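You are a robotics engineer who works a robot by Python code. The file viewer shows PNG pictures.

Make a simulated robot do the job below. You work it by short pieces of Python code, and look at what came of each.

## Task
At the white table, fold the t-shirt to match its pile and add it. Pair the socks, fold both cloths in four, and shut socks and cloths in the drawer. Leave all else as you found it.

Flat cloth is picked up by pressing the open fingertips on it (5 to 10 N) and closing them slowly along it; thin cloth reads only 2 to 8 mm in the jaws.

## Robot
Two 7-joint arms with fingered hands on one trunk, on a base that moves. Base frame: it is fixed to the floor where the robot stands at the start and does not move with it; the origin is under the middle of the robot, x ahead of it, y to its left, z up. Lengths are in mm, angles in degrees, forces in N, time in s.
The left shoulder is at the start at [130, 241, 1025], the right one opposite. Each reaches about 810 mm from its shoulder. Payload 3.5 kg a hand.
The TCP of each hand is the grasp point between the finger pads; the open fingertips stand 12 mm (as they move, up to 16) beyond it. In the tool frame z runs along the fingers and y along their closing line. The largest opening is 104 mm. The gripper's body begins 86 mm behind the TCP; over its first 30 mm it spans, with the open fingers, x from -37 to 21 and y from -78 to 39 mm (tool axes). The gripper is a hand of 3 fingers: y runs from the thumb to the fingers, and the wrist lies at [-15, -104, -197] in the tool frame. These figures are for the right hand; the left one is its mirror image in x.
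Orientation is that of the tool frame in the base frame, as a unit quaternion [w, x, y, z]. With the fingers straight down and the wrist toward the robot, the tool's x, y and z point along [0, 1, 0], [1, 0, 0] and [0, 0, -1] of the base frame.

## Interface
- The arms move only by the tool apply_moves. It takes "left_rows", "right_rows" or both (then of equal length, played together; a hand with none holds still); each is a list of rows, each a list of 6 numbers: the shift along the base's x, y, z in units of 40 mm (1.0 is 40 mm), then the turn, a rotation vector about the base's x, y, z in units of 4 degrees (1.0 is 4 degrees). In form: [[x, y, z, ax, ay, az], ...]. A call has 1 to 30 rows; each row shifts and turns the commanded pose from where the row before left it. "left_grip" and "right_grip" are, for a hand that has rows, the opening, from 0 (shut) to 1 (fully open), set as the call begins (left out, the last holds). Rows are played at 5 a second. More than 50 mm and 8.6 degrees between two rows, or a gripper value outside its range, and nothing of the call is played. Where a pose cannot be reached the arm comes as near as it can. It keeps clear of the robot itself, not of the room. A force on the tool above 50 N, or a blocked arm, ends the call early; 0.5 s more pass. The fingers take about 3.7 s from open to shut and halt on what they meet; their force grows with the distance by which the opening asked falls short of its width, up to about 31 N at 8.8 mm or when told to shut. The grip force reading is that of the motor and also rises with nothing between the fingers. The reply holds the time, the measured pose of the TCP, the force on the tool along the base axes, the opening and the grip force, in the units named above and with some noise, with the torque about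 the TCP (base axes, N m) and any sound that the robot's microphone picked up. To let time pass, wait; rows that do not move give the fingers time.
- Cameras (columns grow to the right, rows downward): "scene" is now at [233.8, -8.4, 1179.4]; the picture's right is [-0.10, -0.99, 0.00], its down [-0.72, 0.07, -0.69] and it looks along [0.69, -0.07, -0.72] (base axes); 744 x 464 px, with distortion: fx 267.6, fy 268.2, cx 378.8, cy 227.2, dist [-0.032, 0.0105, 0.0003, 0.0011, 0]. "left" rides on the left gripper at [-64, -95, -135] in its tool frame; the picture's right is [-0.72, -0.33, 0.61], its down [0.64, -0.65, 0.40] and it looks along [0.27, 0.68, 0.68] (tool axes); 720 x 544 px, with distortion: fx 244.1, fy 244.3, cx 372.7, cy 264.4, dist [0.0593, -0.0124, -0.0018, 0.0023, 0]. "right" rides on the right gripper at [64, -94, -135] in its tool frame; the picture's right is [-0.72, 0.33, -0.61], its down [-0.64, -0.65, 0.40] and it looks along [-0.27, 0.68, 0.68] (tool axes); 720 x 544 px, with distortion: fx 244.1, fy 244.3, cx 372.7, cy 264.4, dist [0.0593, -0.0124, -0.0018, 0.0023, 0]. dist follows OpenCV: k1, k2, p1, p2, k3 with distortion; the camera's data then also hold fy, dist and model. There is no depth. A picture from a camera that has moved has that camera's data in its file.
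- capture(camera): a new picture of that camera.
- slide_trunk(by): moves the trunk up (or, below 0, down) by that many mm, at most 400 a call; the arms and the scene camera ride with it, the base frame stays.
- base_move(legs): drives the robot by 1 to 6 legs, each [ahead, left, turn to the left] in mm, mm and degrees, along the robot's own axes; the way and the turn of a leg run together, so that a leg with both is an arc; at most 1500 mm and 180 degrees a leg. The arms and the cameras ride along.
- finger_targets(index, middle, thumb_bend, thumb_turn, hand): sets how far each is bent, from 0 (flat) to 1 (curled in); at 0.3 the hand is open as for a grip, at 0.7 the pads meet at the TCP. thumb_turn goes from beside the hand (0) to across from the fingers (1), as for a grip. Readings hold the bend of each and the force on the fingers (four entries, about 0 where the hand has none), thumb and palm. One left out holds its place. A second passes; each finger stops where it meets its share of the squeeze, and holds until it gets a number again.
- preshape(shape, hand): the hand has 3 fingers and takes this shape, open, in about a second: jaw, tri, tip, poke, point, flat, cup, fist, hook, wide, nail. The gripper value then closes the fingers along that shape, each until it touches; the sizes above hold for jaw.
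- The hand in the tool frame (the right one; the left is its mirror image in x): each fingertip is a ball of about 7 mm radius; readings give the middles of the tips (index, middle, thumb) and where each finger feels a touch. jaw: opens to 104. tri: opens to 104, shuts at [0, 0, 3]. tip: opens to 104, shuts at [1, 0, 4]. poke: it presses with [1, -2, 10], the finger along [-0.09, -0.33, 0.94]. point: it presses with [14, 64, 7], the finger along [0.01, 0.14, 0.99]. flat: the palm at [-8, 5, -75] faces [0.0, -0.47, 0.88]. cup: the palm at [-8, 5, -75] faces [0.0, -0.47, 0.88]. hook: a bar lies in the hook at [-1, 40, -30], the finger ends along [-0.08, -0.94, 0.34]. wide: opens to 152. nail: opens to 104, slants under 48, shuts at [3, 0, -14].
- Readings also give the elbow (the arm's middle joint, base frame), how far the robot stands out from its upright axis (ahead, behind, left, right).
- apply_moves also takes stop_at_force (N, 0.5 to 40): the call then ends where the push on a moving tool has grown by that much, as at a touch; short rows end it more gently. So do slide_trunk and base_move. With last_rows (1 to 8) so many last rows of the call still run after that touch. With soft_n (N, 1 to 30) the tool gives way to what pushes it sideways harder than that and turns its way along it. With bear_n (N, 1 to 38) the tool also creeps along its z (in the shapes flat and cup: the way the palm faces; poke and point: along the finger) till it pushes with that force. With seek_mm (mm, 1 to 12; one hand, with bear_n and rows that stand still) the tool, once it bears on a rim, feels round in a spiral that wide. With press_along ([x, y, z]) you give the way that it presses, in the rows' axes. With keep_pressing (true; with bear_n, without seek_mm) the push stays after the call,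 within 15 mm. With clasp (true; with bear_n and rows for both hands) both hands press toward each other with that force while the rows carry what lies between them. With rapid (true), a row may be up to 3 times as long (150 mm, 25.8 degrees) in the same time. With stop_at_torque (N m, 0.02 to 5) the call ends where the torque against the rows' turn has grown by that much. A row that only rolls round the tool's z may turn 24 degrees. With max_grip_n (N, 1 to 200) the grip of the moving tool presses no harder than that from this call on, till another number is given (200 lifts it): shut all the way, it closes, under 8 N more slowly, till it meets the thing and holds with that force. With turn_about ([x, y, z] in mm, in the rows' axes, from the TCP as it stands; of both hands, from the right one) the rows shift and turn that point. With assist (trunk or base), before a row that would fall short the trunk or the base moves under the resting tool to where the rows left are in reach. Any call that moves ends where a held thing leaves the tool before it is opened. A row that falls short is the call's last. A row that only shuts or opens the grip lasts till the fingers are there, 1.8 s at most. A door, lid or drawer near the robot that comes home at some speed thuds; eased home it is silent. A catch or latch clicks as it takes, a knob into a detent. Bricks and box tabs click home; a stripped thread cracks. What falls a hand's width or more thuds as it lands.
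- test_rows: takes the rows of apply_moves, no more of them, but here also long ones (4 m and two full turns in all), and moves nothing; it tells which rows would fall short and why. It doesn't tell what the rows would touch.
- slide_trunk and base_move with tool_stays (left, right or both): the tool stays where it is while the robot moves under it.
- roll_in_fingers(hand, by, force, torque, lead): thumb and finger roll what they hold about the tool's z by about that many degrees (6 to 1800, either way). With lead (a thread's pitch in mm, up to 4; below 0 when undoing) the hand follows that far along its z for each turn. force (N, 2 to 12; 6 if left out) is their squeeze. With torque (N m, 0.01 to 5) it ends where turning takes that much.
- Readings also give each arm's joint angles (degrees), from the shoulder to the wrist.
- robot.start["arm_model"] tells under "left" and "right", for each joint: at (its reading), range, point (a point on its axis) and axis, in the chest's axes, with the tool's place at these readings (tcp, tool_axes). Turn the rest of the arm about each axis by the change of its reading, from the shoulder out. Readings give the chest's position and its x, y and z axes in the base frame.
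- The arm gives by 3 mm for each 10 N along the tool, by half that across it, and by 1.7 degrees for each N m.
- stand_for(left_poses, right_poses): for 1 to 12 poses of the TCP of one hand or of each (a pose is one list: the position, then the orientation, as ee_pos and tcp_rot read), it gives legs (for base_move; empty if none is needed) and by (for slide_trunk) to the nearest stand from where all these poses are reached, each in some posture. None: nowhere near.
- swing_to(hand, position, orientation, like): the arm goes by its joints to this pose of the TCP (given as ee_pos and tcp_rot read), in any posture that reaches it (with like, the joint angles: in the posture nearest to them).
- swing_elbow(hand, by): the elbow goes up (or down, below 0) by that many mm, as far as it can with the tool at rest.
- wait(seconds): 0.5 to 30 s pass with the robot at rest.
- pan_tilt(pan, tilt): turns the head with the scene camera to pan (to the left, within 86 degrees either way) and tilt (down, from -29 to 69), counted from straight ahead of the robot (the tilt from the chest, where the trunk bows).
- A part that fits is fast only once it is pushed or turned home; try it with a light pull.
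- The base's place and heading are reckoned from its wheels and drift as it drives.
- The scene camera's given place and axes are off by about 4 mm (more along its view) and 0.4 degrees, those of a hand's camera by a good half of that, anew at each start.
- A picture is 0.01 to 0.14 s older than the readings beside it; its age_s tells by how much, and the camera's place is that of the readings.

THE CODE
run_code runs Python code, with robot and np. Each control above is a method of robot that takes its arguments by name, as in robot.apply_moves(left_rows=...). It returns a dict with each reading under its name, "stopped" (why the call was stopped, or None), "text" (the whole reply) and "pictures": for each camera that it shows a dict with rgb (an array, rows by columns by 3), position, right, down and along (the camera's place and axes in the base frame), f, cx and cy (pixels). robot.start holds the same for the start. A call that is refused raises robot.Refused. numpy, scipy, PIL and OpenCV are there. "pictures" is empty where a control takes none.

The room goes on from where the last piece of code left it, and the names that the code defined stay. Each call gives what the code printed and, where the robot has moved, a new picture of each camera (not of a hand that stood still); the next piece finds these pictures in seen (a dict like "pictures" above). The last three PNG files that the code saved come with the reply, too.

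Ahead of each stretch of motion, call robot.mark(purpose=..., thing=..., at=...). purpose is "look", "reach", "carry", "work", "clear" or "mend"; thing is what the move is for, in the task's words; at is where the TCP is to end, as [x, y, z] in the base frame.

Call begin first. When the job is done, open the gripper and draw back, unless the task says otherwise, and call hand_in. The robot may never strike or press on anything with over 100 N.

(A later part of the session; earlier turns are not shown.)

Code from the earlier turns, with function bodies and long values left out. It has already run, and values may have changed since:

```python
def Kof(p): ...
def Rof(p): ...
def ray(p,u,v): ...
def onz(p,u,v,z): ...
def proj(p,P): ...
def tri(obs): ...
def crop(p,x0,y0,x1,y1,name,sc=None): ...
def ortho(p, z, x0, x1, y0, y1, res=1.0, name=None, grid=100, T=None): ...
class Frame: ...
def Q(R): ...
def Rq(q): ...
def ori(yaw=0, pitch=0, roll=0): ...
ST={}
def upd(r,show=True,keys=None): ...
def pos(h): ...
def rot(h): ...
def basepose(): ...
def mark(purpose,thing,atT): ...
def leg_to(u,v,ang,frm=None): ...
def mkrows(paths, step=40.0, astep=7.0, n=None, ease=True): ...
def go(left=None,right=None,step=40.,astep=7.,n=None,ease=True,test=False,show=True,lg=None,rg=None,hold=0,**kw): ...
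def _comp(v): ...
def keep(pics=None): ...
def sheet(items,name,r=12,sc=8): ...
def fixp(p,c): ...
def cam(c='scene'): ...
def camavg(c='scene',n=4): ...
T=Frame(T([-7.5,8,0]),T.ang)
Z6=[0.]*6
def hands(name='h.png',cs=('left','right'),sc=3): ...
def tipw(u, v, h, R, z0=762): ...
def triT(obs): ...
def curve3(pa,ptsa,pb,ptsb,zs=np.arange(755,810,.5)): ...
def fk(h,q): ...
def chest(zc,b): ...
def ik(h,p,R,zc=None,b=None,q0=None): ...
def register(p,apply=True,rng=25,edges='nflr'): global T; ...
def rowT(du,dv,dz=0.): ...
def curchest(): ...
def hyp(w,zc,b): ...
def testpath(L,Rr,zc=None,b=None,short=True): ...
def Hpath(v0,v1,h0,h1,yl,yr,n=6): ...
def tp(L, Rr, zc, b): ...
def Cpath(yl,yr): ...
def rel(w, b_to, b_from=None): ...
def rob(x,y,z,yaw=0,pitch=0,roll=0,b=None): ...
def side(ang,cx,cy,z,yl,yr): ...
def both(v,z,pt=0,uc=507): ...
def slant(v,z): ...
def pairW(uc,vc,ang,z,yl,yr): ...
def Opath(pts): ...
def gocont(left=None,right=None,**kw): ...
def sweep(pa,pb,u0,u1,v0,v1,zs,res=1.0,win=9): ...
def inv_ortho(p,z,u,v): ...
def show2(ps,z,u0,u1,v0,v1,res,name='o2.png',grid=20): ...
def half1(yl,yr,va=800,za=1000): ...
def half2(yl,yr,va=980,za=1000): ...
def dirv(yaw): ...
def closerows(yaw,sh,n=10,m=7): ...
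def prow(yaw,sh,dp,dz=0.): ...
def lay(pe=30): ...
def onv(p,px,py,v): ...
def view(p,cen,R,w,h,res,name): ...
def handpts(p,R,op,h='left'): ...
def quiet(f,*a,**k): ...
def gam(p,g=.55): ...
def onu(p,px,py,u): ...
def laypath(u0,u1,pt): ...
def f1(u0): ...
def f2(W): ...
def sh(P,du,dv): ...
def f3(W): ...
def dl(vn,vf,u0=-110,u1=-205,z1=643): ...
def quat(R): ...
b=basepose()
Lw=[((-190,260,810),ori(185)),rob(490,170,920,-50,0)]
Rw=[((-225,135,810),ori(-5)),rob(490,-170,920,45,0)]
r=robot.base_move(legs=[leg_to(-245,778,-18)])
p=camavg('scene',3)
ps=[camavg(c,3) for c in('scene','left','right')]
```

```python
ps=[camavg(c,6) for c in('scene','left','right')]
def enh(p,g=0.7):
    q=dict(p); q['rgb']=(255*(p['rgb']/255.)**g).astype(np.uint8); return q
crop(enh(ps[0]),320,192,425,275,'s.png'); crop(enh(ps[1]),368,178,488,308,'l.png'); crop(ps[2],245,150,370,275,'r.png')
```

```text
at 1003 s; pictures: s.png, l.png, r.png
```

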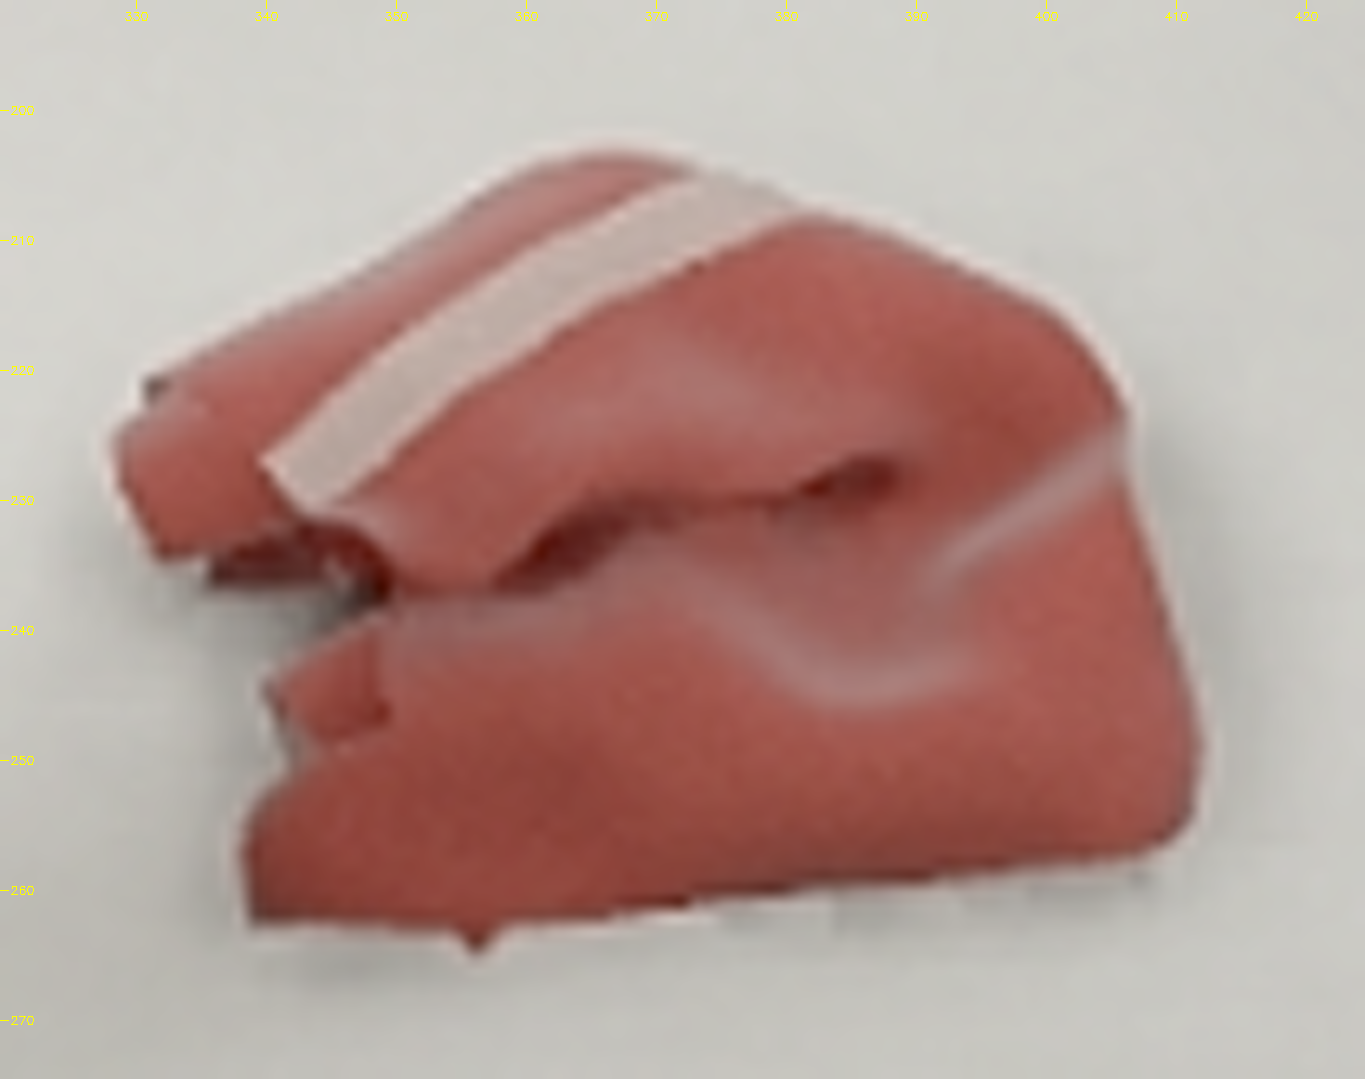

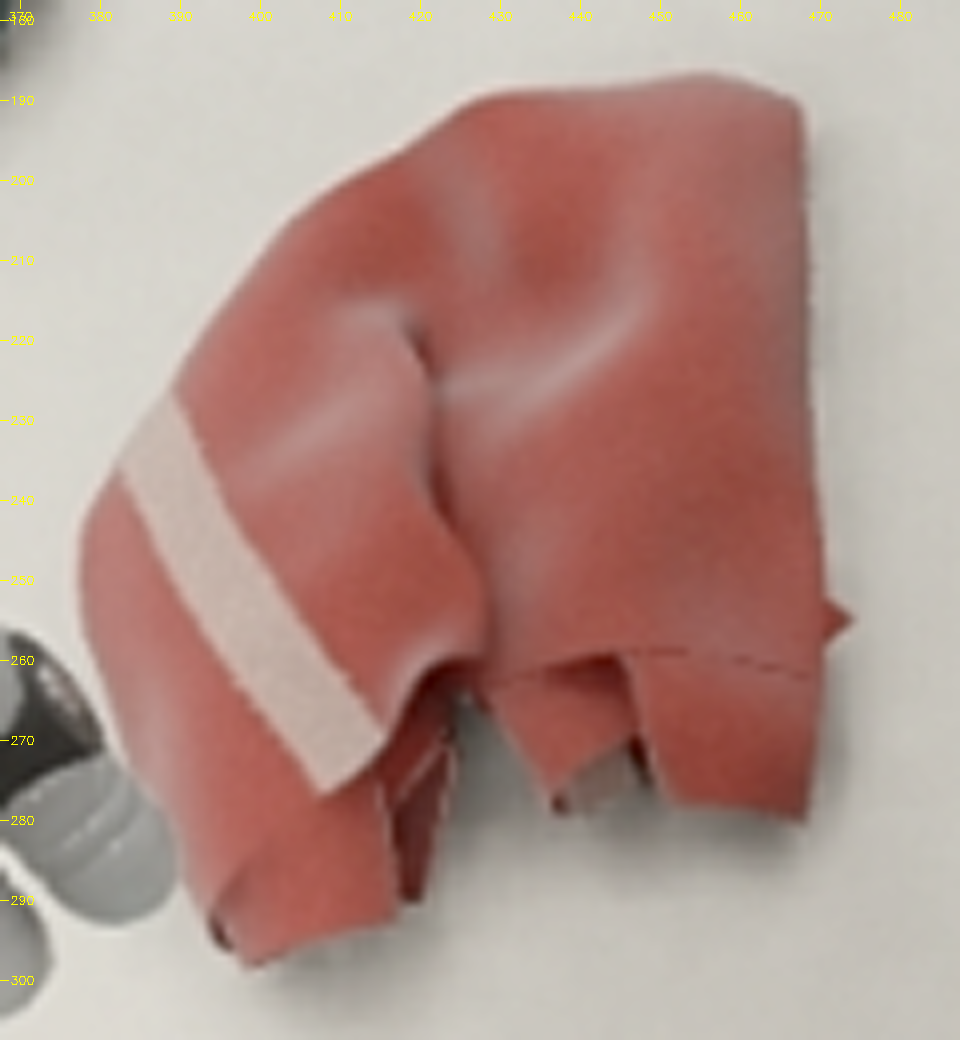

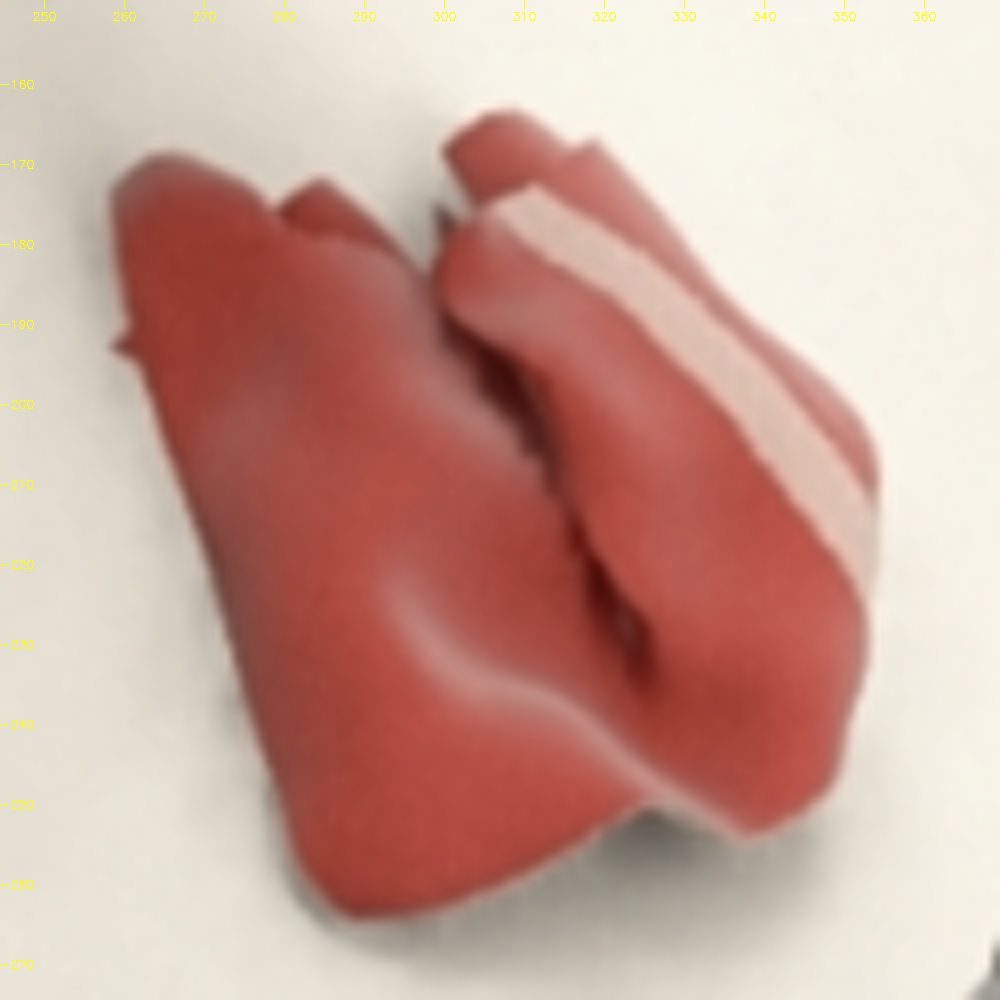

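```python
print(triT([(ps[1],468,280),(ps[0],339,262.3)]))
print(triT([(ps[1],473.5,255),(ps[0],356.3,265),(ps[2],258,192.5)]))
print(triT([(ps[1],407,276.5),(ps[0],339.7,227),(ps[2],311,172.5)]))
print(triT([(ps[1],451,278),(ps[0],338.3,255.5)]))
print(triT([(ps[1],437,277),(ps[0],340,244.5),(ps[2],284.5,172)]))
Lw=[((290,800,850),ori(-85))]
Rw=[((200,590,880),ori(10)),((252,684,825),ori(-5))]
Lw=[((285,800,890),ori(-78)),((290,815,830),ori(-88))]
t=go(left=Lw,right=Rw,test=True)
```

```text
(array([248.4, 691.9, 760.8]), [0.5, 0.5])
(array([232.7, 660. , 760.3]), [0.3, 1.2, 1.4])
(array([318.9, 670. , 786.5]), [0.3, 1.0, 0.8])
(array([263.5, 687.7, 767.8]), [2.9, 2.9])
(array([281.4, 680.5, 775.4]), [0.6, 0.8, 0.8])
TEST 8 every row is in reach
left fingertips at the last pose, as now bent (base frame): [[675.0, 342.0, 826.0], [692.0, 346.0, 826.0], [664.0, 392.0, 827.0]]
right fingertips at the last pose, as now bent (base frame): [[698.0, 242.0, 821.0], [703.0, 226.0, 821.0], [649.0, 226.0, 822.0]]
at 1003 s; pictures: scene
```

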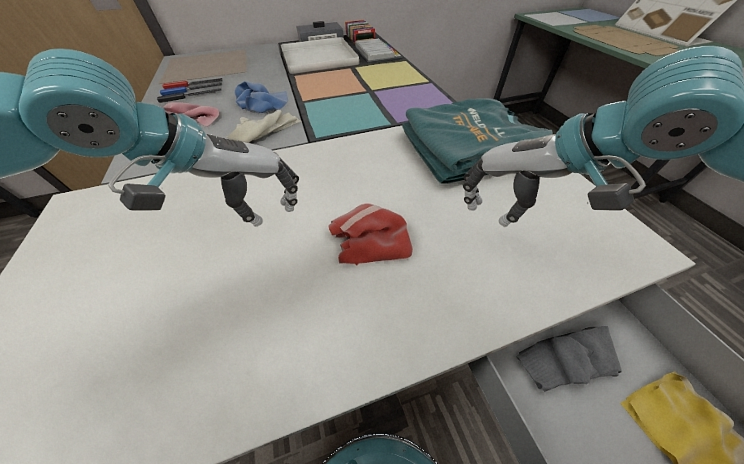

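```python
mark('reach','red cloth',Rw[-1][0])
r=go(left=Lw,right=Rw,step=45,astep=8,lg=0.3,rg=0.3)
ps=[camavg(c,5) for c in('scene','left','right')]
show2(ps,765,180,400,560,760,0.4,'o2.png')
for c,i in(('l',1),('r',2)):
    uv=proj(ps[i],T(np.array([[280,670,770.]])))[0]; print(uv); x,y=int(uv[0]),int(uv[1])
    crop(enh(ps[i],0.6 if i==1 else 0.9),max(x-85,0),max(y-85,0),x+85,y+85,c+'.png')
```

```text
t 1004.6 stopped: None
  left T [289.8 814.9 830.4] F [-1.5, -0.9, -0.9] gap 30.2 gf 0.2 elb [ 168. 1164. 1059.] q [96.7, 64.3, -91.1, 112.1, 100.0, -49.9, -27.1]
  right T [251.6 684.2 825.1] F [1.2, 1.2, 0.6] gap 32.4 gf 0.2 elb [  54.  413. 1022.] q [93.0, 6.7, -90.0, 102.9, 42.1, -85.8, 82.7]
  > left joints allow a turn about the tool's z of: [160.0, -160.0]
  > right joints allow a turn about the tool's z of: [80.0, -140.0]
[379.29318615 228.132035  ]
[349.83830468 310.06174409]
at 1005 s; pictures: scene, right, left, o2.png, l.png, r.png
```

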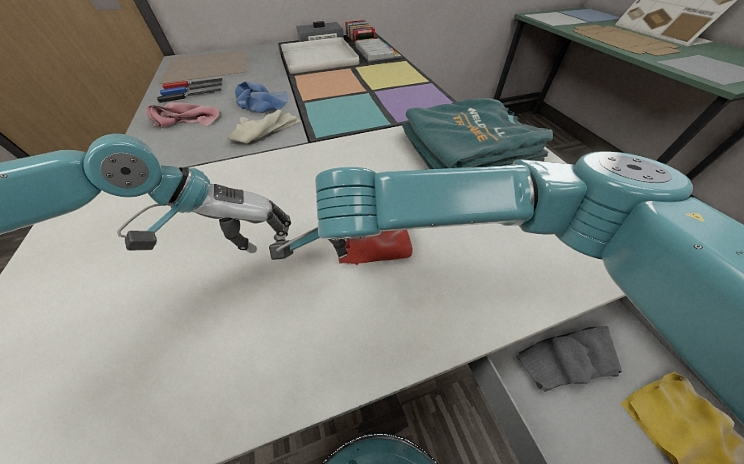

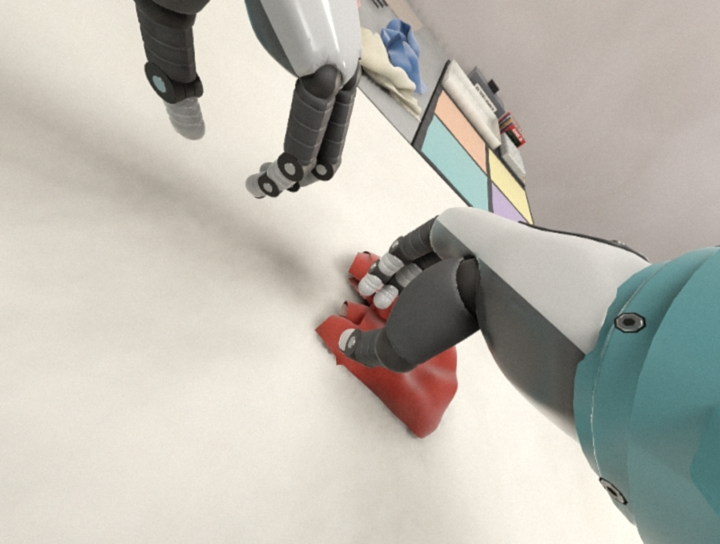

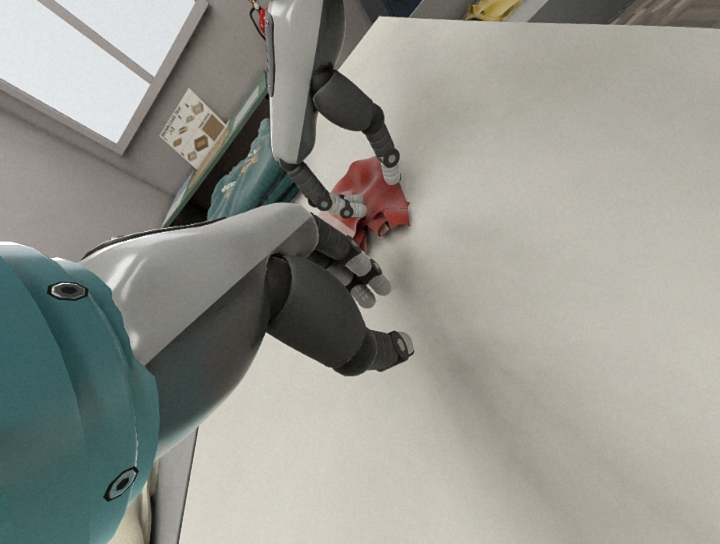

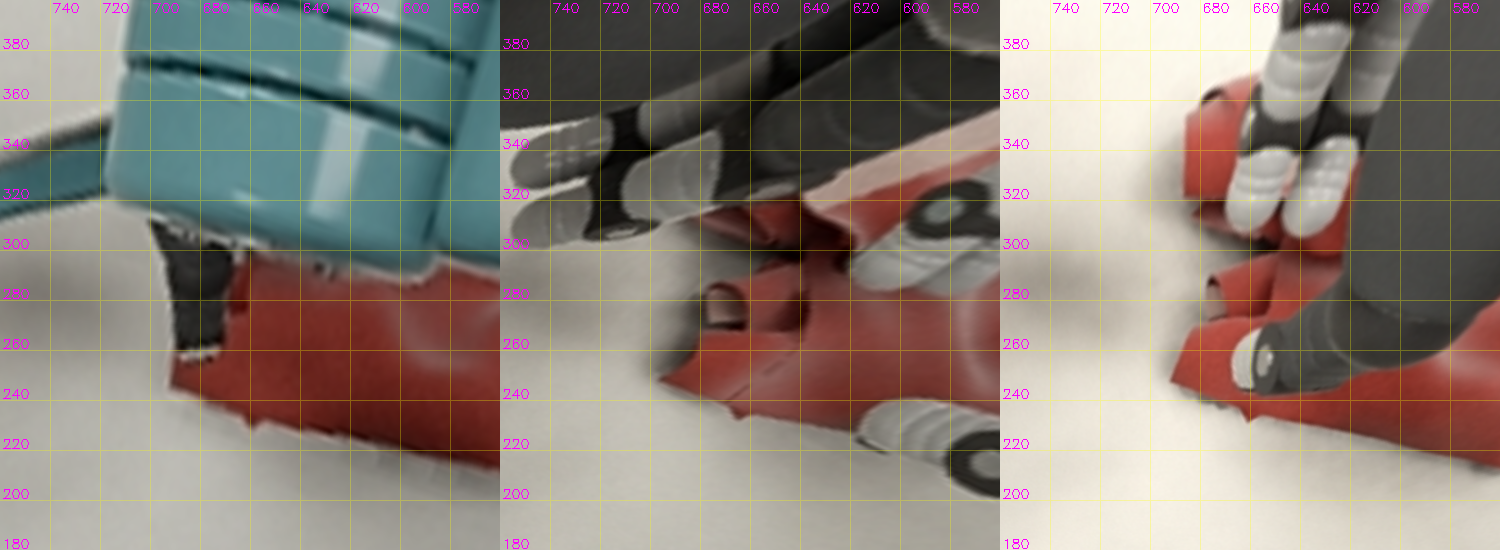

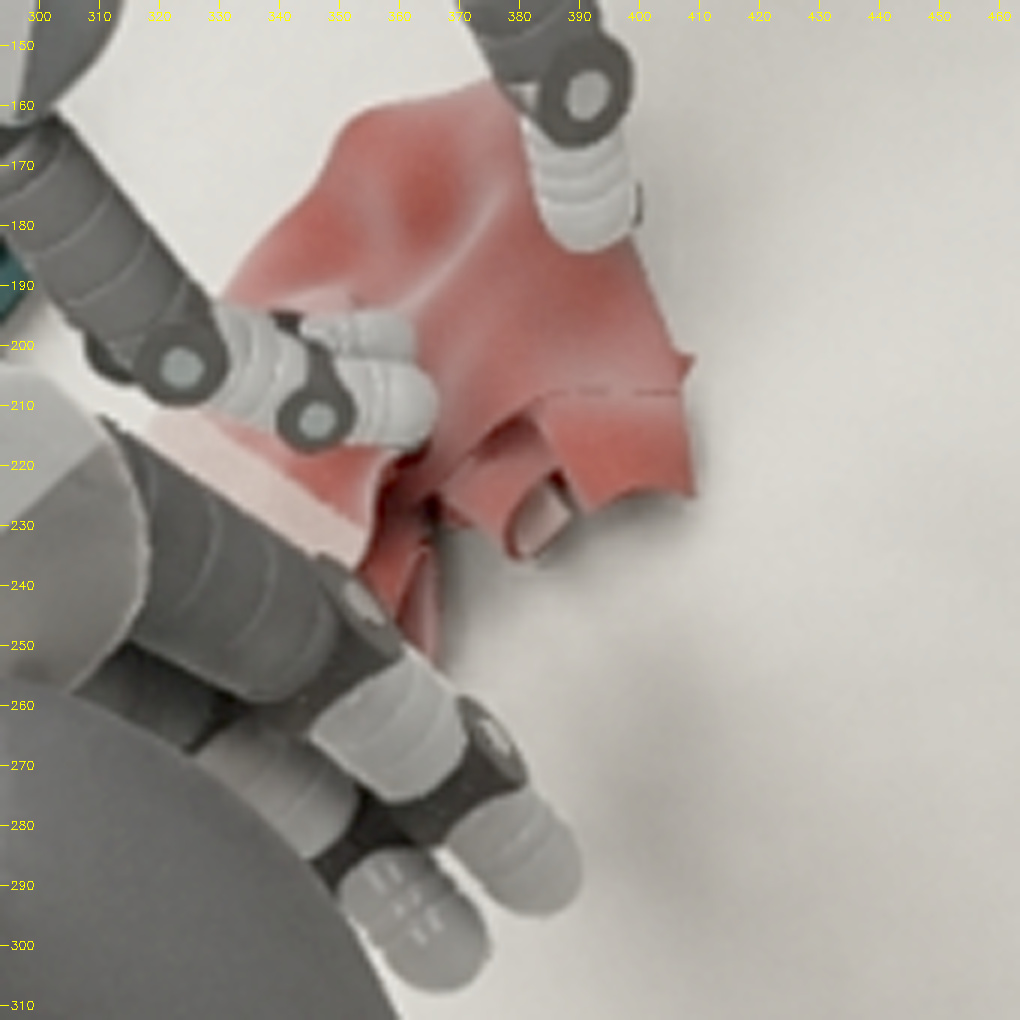

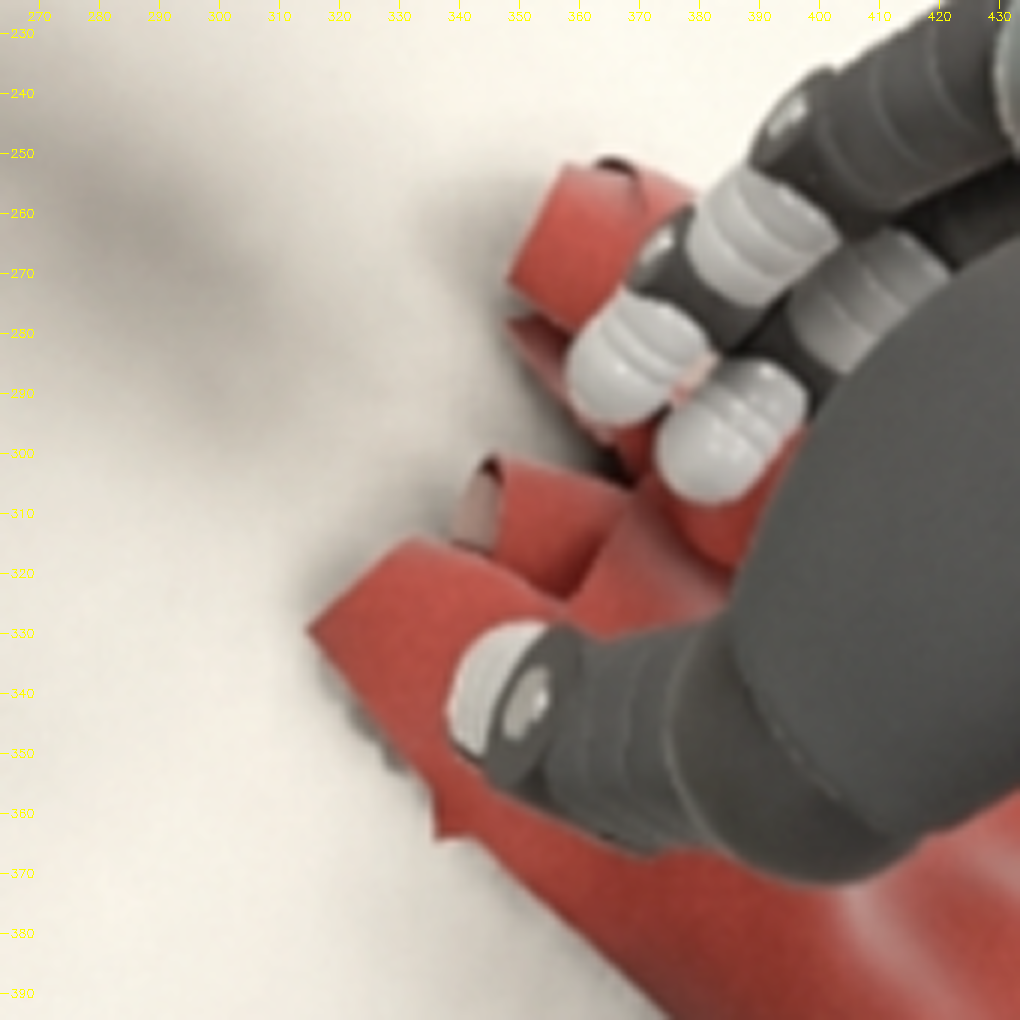

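```python
mark('reach','red cloth',(256,686,773))
r=go(right=[((255,686,800),ori(-5)),((256,686,777),ori(-5))],step=20,rg=0.26)
r=robot.apply_moves(right_rows=[Z6]*3,bear_n=4); upd(r)
hands('h0.png')
r=robot.apply_moves(right_rows=[Z6]*8,bear_n=4,right_grip=0,max_grip_n=16); upd(r); print(r['right_fingertips'])
hands('h.png')
```

```text
t 1005.8 stopped: None
  left T [290.1 815.2 830.3] F [-1.3, -1.0, -0.6] gap 30.2 gf 0.1 elb [ 169. 1165. 1059.] q [96.7, 64.3, -91.1, 112.1, 99.9, -49.9, -27.0]
  right T [256.5 685.7 776.9] F [1.4, 0.7, 0.9] gap 24.5 gf 0.1 elb [ 50. 421. 995.] q [88.1, 5.6, -93.5, 98.5, 36.8, -81.9, 82.8]
  > right joints allow a turn about the tool's z of: [80.0, -130.0]
t 1006.7 stopped: None
  left T [290.1 815.2 830.2] F [-1.4, -0.9, -0.5] gap 30.2 gf 0.0 elb [ 169. 1165. 1059.] q [96.7, 64.3, -91.1, 112.1, 99.9, -49.9, -27.0]
  right T [256.7 685.5 774.1] F [1.8, 1.3, 0.7] gap 25.6 gf 0.1 elb [ 50. 421. 993.] q [87.8, 5.6, -93.7, 98.3, 36.4, -81.6, 82.8]
  > left_mean force: [-1.44, -1.03, -0.51]
  > right_mean force: [1.4, 0.98, 0.78]
  > right joints allow a turn about the tool's z of: [80.0, -130.0]
t 1009.5 stopped: None
  left T [290.  815.1 830.3] F [-1.3, -1.0, -0.9] gap 30.2 gf 0.1 elb [ 169. 1165. 1059.] q [96.7, 64.3, -91.1, 112.1, 99.9, -49.9, -27.0]
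  right T [256.5 686.  772.5] F [1.2, 0.6, 4.0] gap 0.0 gf 16.0 elb [ 49. 421. 992.] q [87.6, 5.5, -93.8, 98.2, 36.2, -81.6, 82.8]
  > left_mean force: [-1.34, -1.02, -0.78]
  > right_mean force: [1.7, 0.84, 4.2]
  > right_touch: [-, -, [4.0, -7.7, 11.5]]
  > right joints allow a turn about the tool's z of: [80.0, -130.0]
[[10.2, 1.1, 3.8], [-9.7, 2.3, 4.1], [0.7, -4.5, 2.4]]
at 1010 s; pictures: scene, right, h0.png, h.png
```

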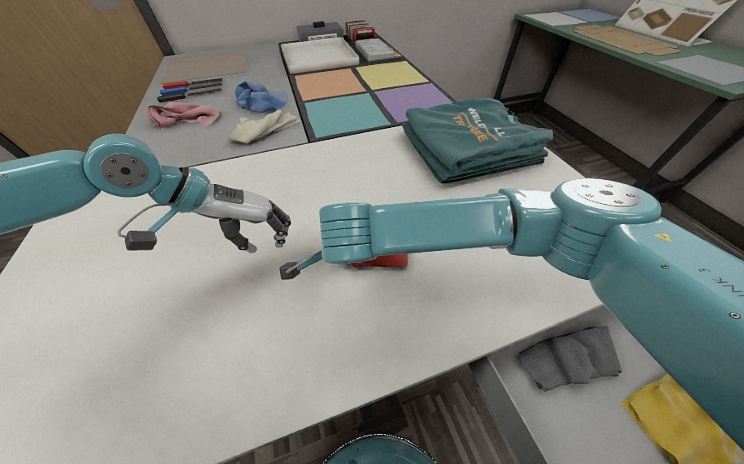

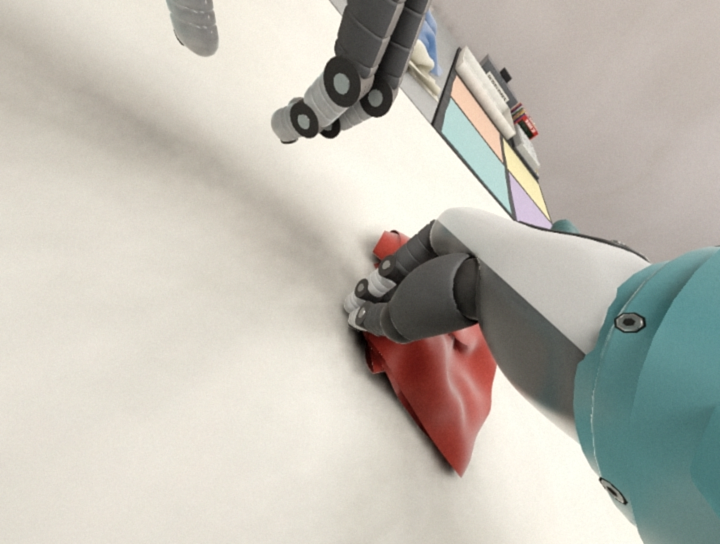

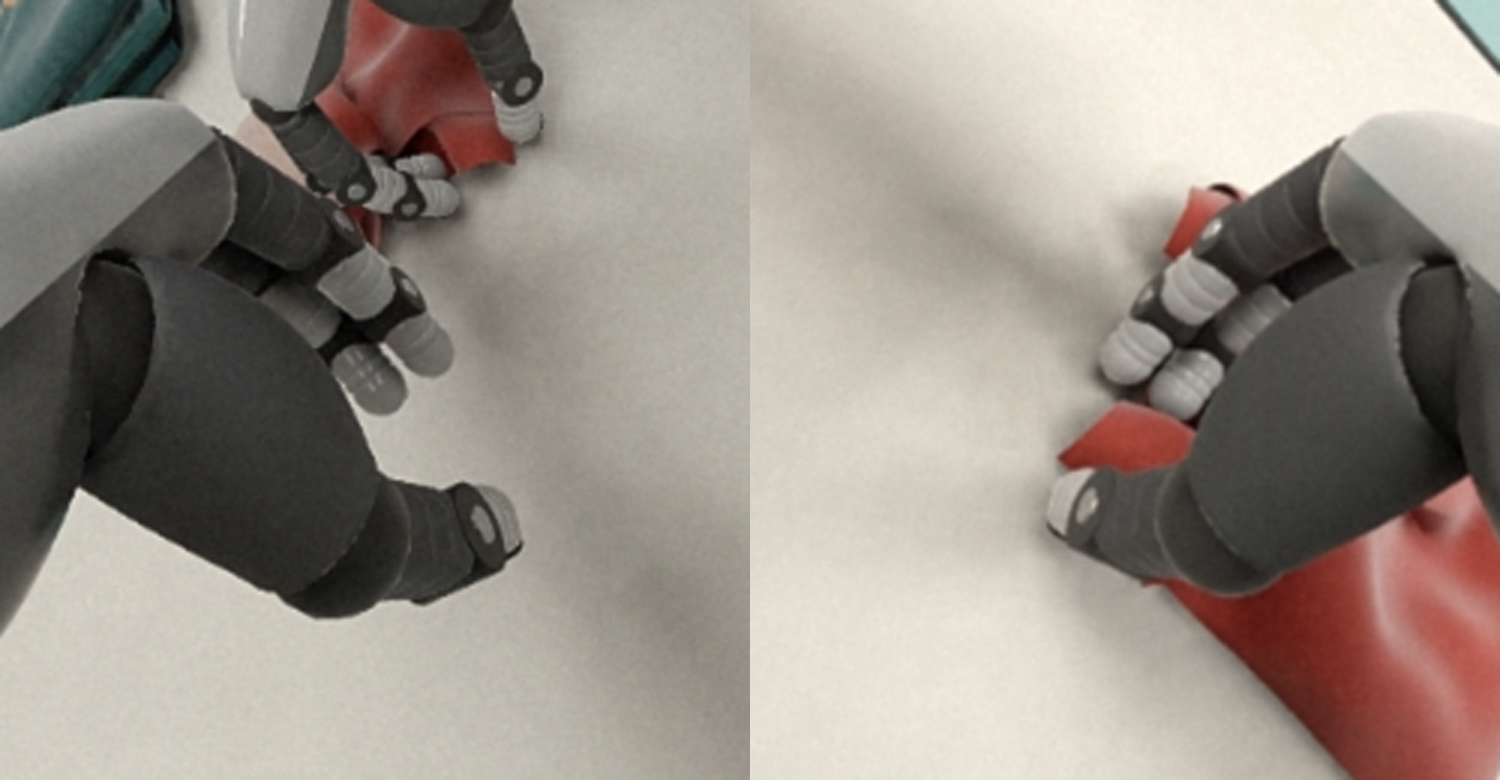

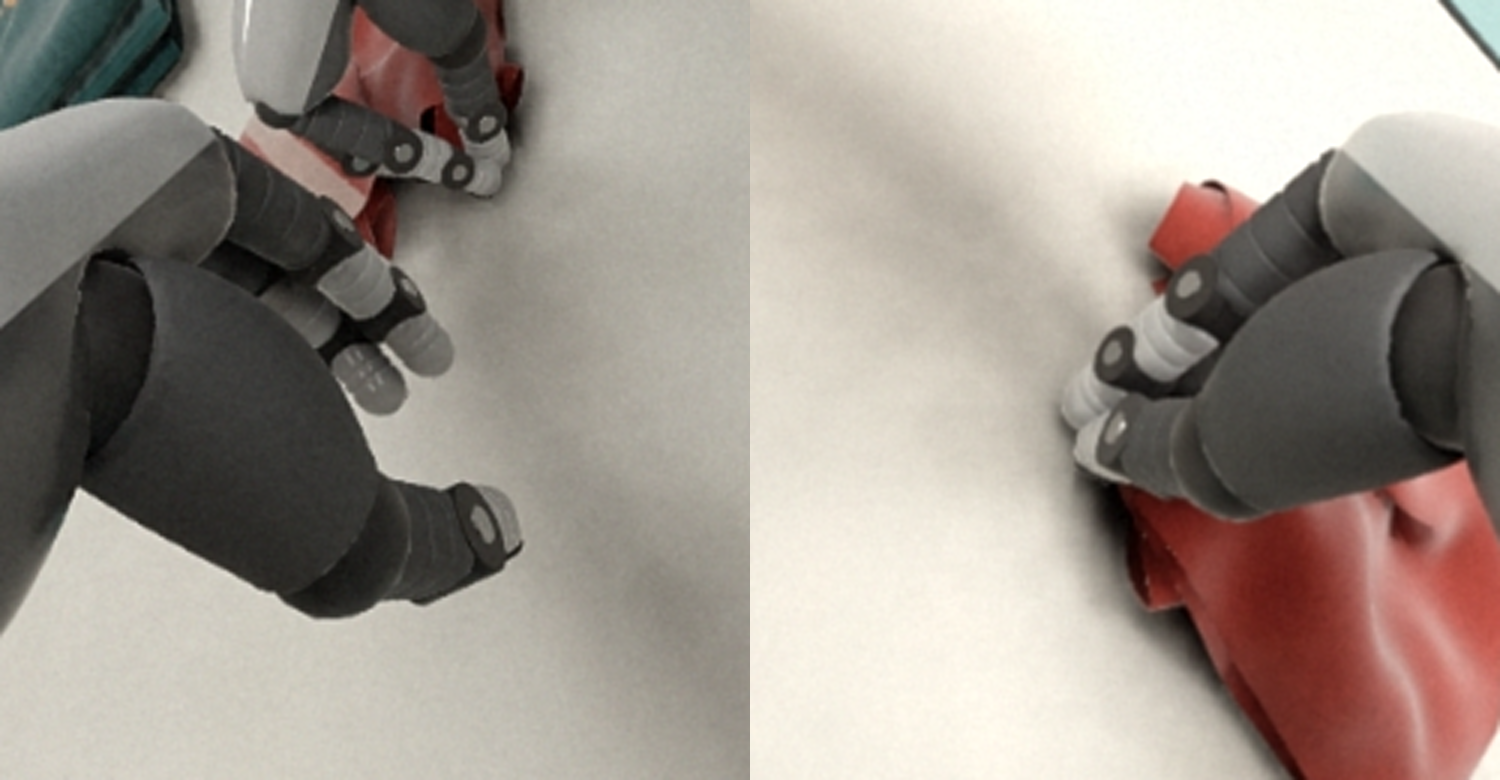

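```python
mark('work','red cloth',(254,675,812))
r=go(right=[((256,684,790),ori(-5)),((254,675,812),ori(-5))],step=15); print(r['right_fingertips'])
ps=[camavg(c,3) for c in('scene','left','right')]
for c,i in(('l',1),('r',2)):
    uv=proj(ps[i],T(np.array([[270,660,780.]])))[0]; print(uv); x,y=int(uv[0]),int(uv[1])
    crop(enh(ps[i],0.6 if i==1 else 0.9),max(x-85,0),max(y-85,0),x+85,y+85,c+'.png')
```

```text
t 1010.8 stopped: None
  left T [290.1 815.2 830.2] F [-1.2, -1.1, -0.8] gap 30.2 gf 0.1 elb [ 169. 1165. 1059.] q [96.7, 64.3, -91.1, 112.1, 99.9, -49.9, -27.0]
  right T [253.9 675.  811.5] F [1.1, 1.2, 0.4] gap 0.0 gf 16.2 elb [  49.  408. 1009.] q [90.5, 8.0, -89.8, 102.6, 39.9, -85.2, 81.6]
  > right joints allow a turn about the tool's z of: [90.0, -140.0]
[[10.2, 1.1, 3.8], [-9.7, 2.3, 4.1], [0.7, -4.5, 2.4]]
[378.06535308 213.57653769]
[360.41633306 314.03387385]
at 1011 s; pictures: scene, right, l.png, r.png
```

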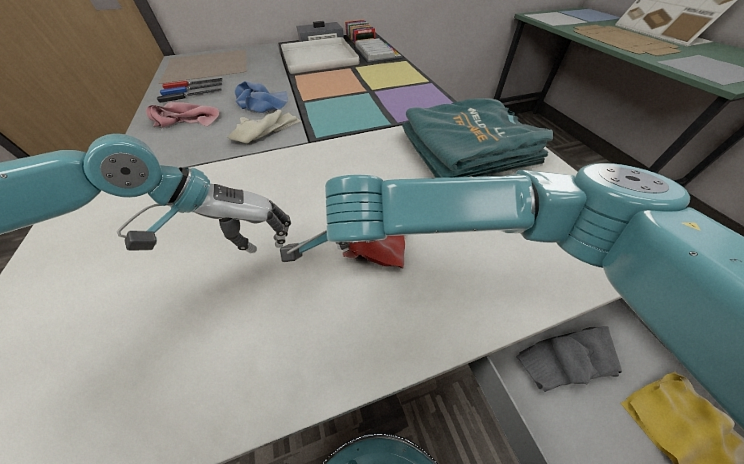

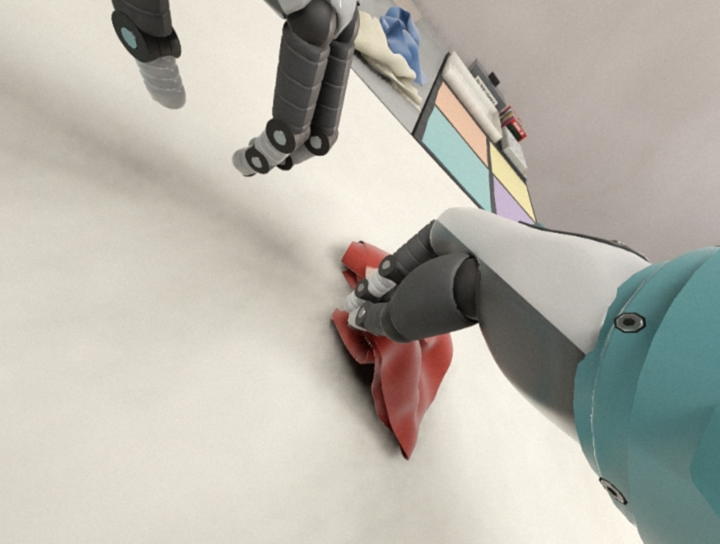

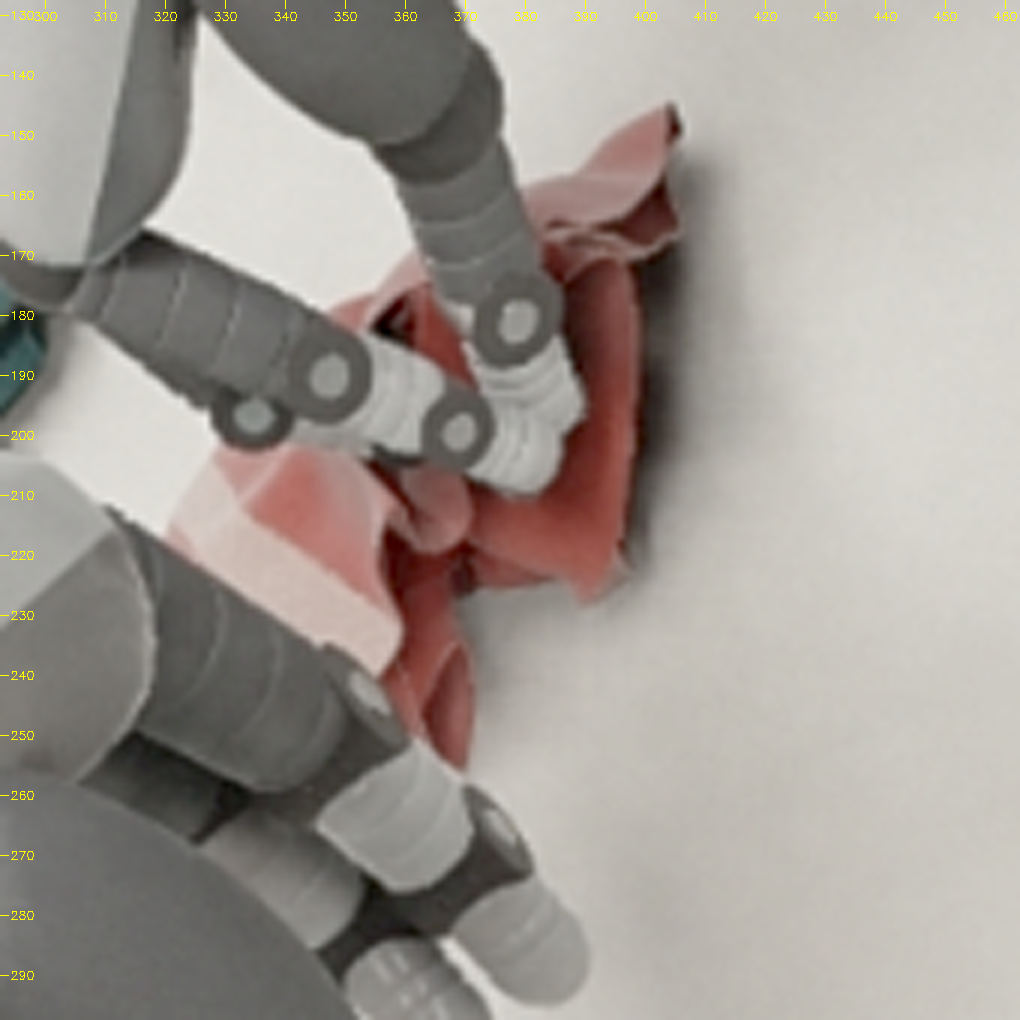

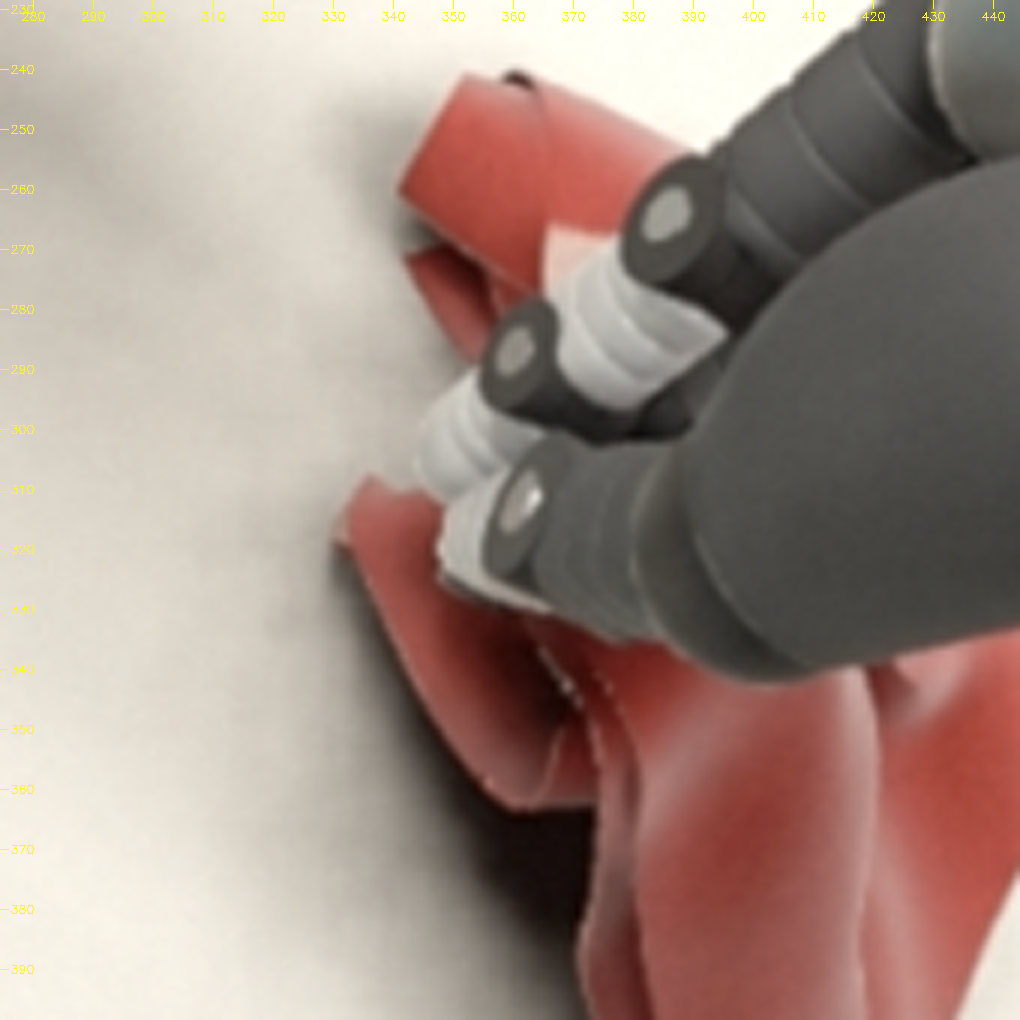

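```python
mark('work','red cloth',(235,560,905))
r=gocont(right=[((248,645,865),ori(-2)),((235,560,905),ori(8))],step=22); print(r['right_fingertips'])
ps=[camavg(c,3) for c in('scene','left','right')]
for c,i in(('l',1),('r',2),('s',0)):
    uv=proj(ps[i],T(np.array([[270,610,800.]])))[0]; print(uv); x,y=int(uv[0]),int(uv[1])
    w=85 if i else 70
    crop(enh(ps[i],0.6 if i<2 else 0.9),max(x-w,0),max(y-w,0),x+w,y+w,c+'.png')
```

```text
t 1013.1 stopped: None
  left T [290.1 815.2 830.1] F [-1.3, -1.0, -1.1] gap 30.2 gf 0.1 elb [ 168. 1164. 1060.] q [96.5, 64.2, -91.1, 111.9, 99.9, -49.8, -27.1]
  right T [235.3 560.  905.1] F [1.9, 0.7, -0.3] gap 0.0 gf 16.1 elb [ -17.  298. 1060.] q [98.4, 32.7, -79.4, 115.4, 58.8, -77.1, 55.8]
  > right joints allow a turn about the tool's z of: [140.0, -190.0]
[[8.8, 0.9, 4.2], [-9.7, 2.3, 4.1], [-1.2, -5.2, 2.7]]
[357.29312623 184.8706635 ]
[290.02421338 283.14400841]
[373.40356788 232.34332404]
at 1014 s; pictures: scene, right, l.png, r.png, s.png
```

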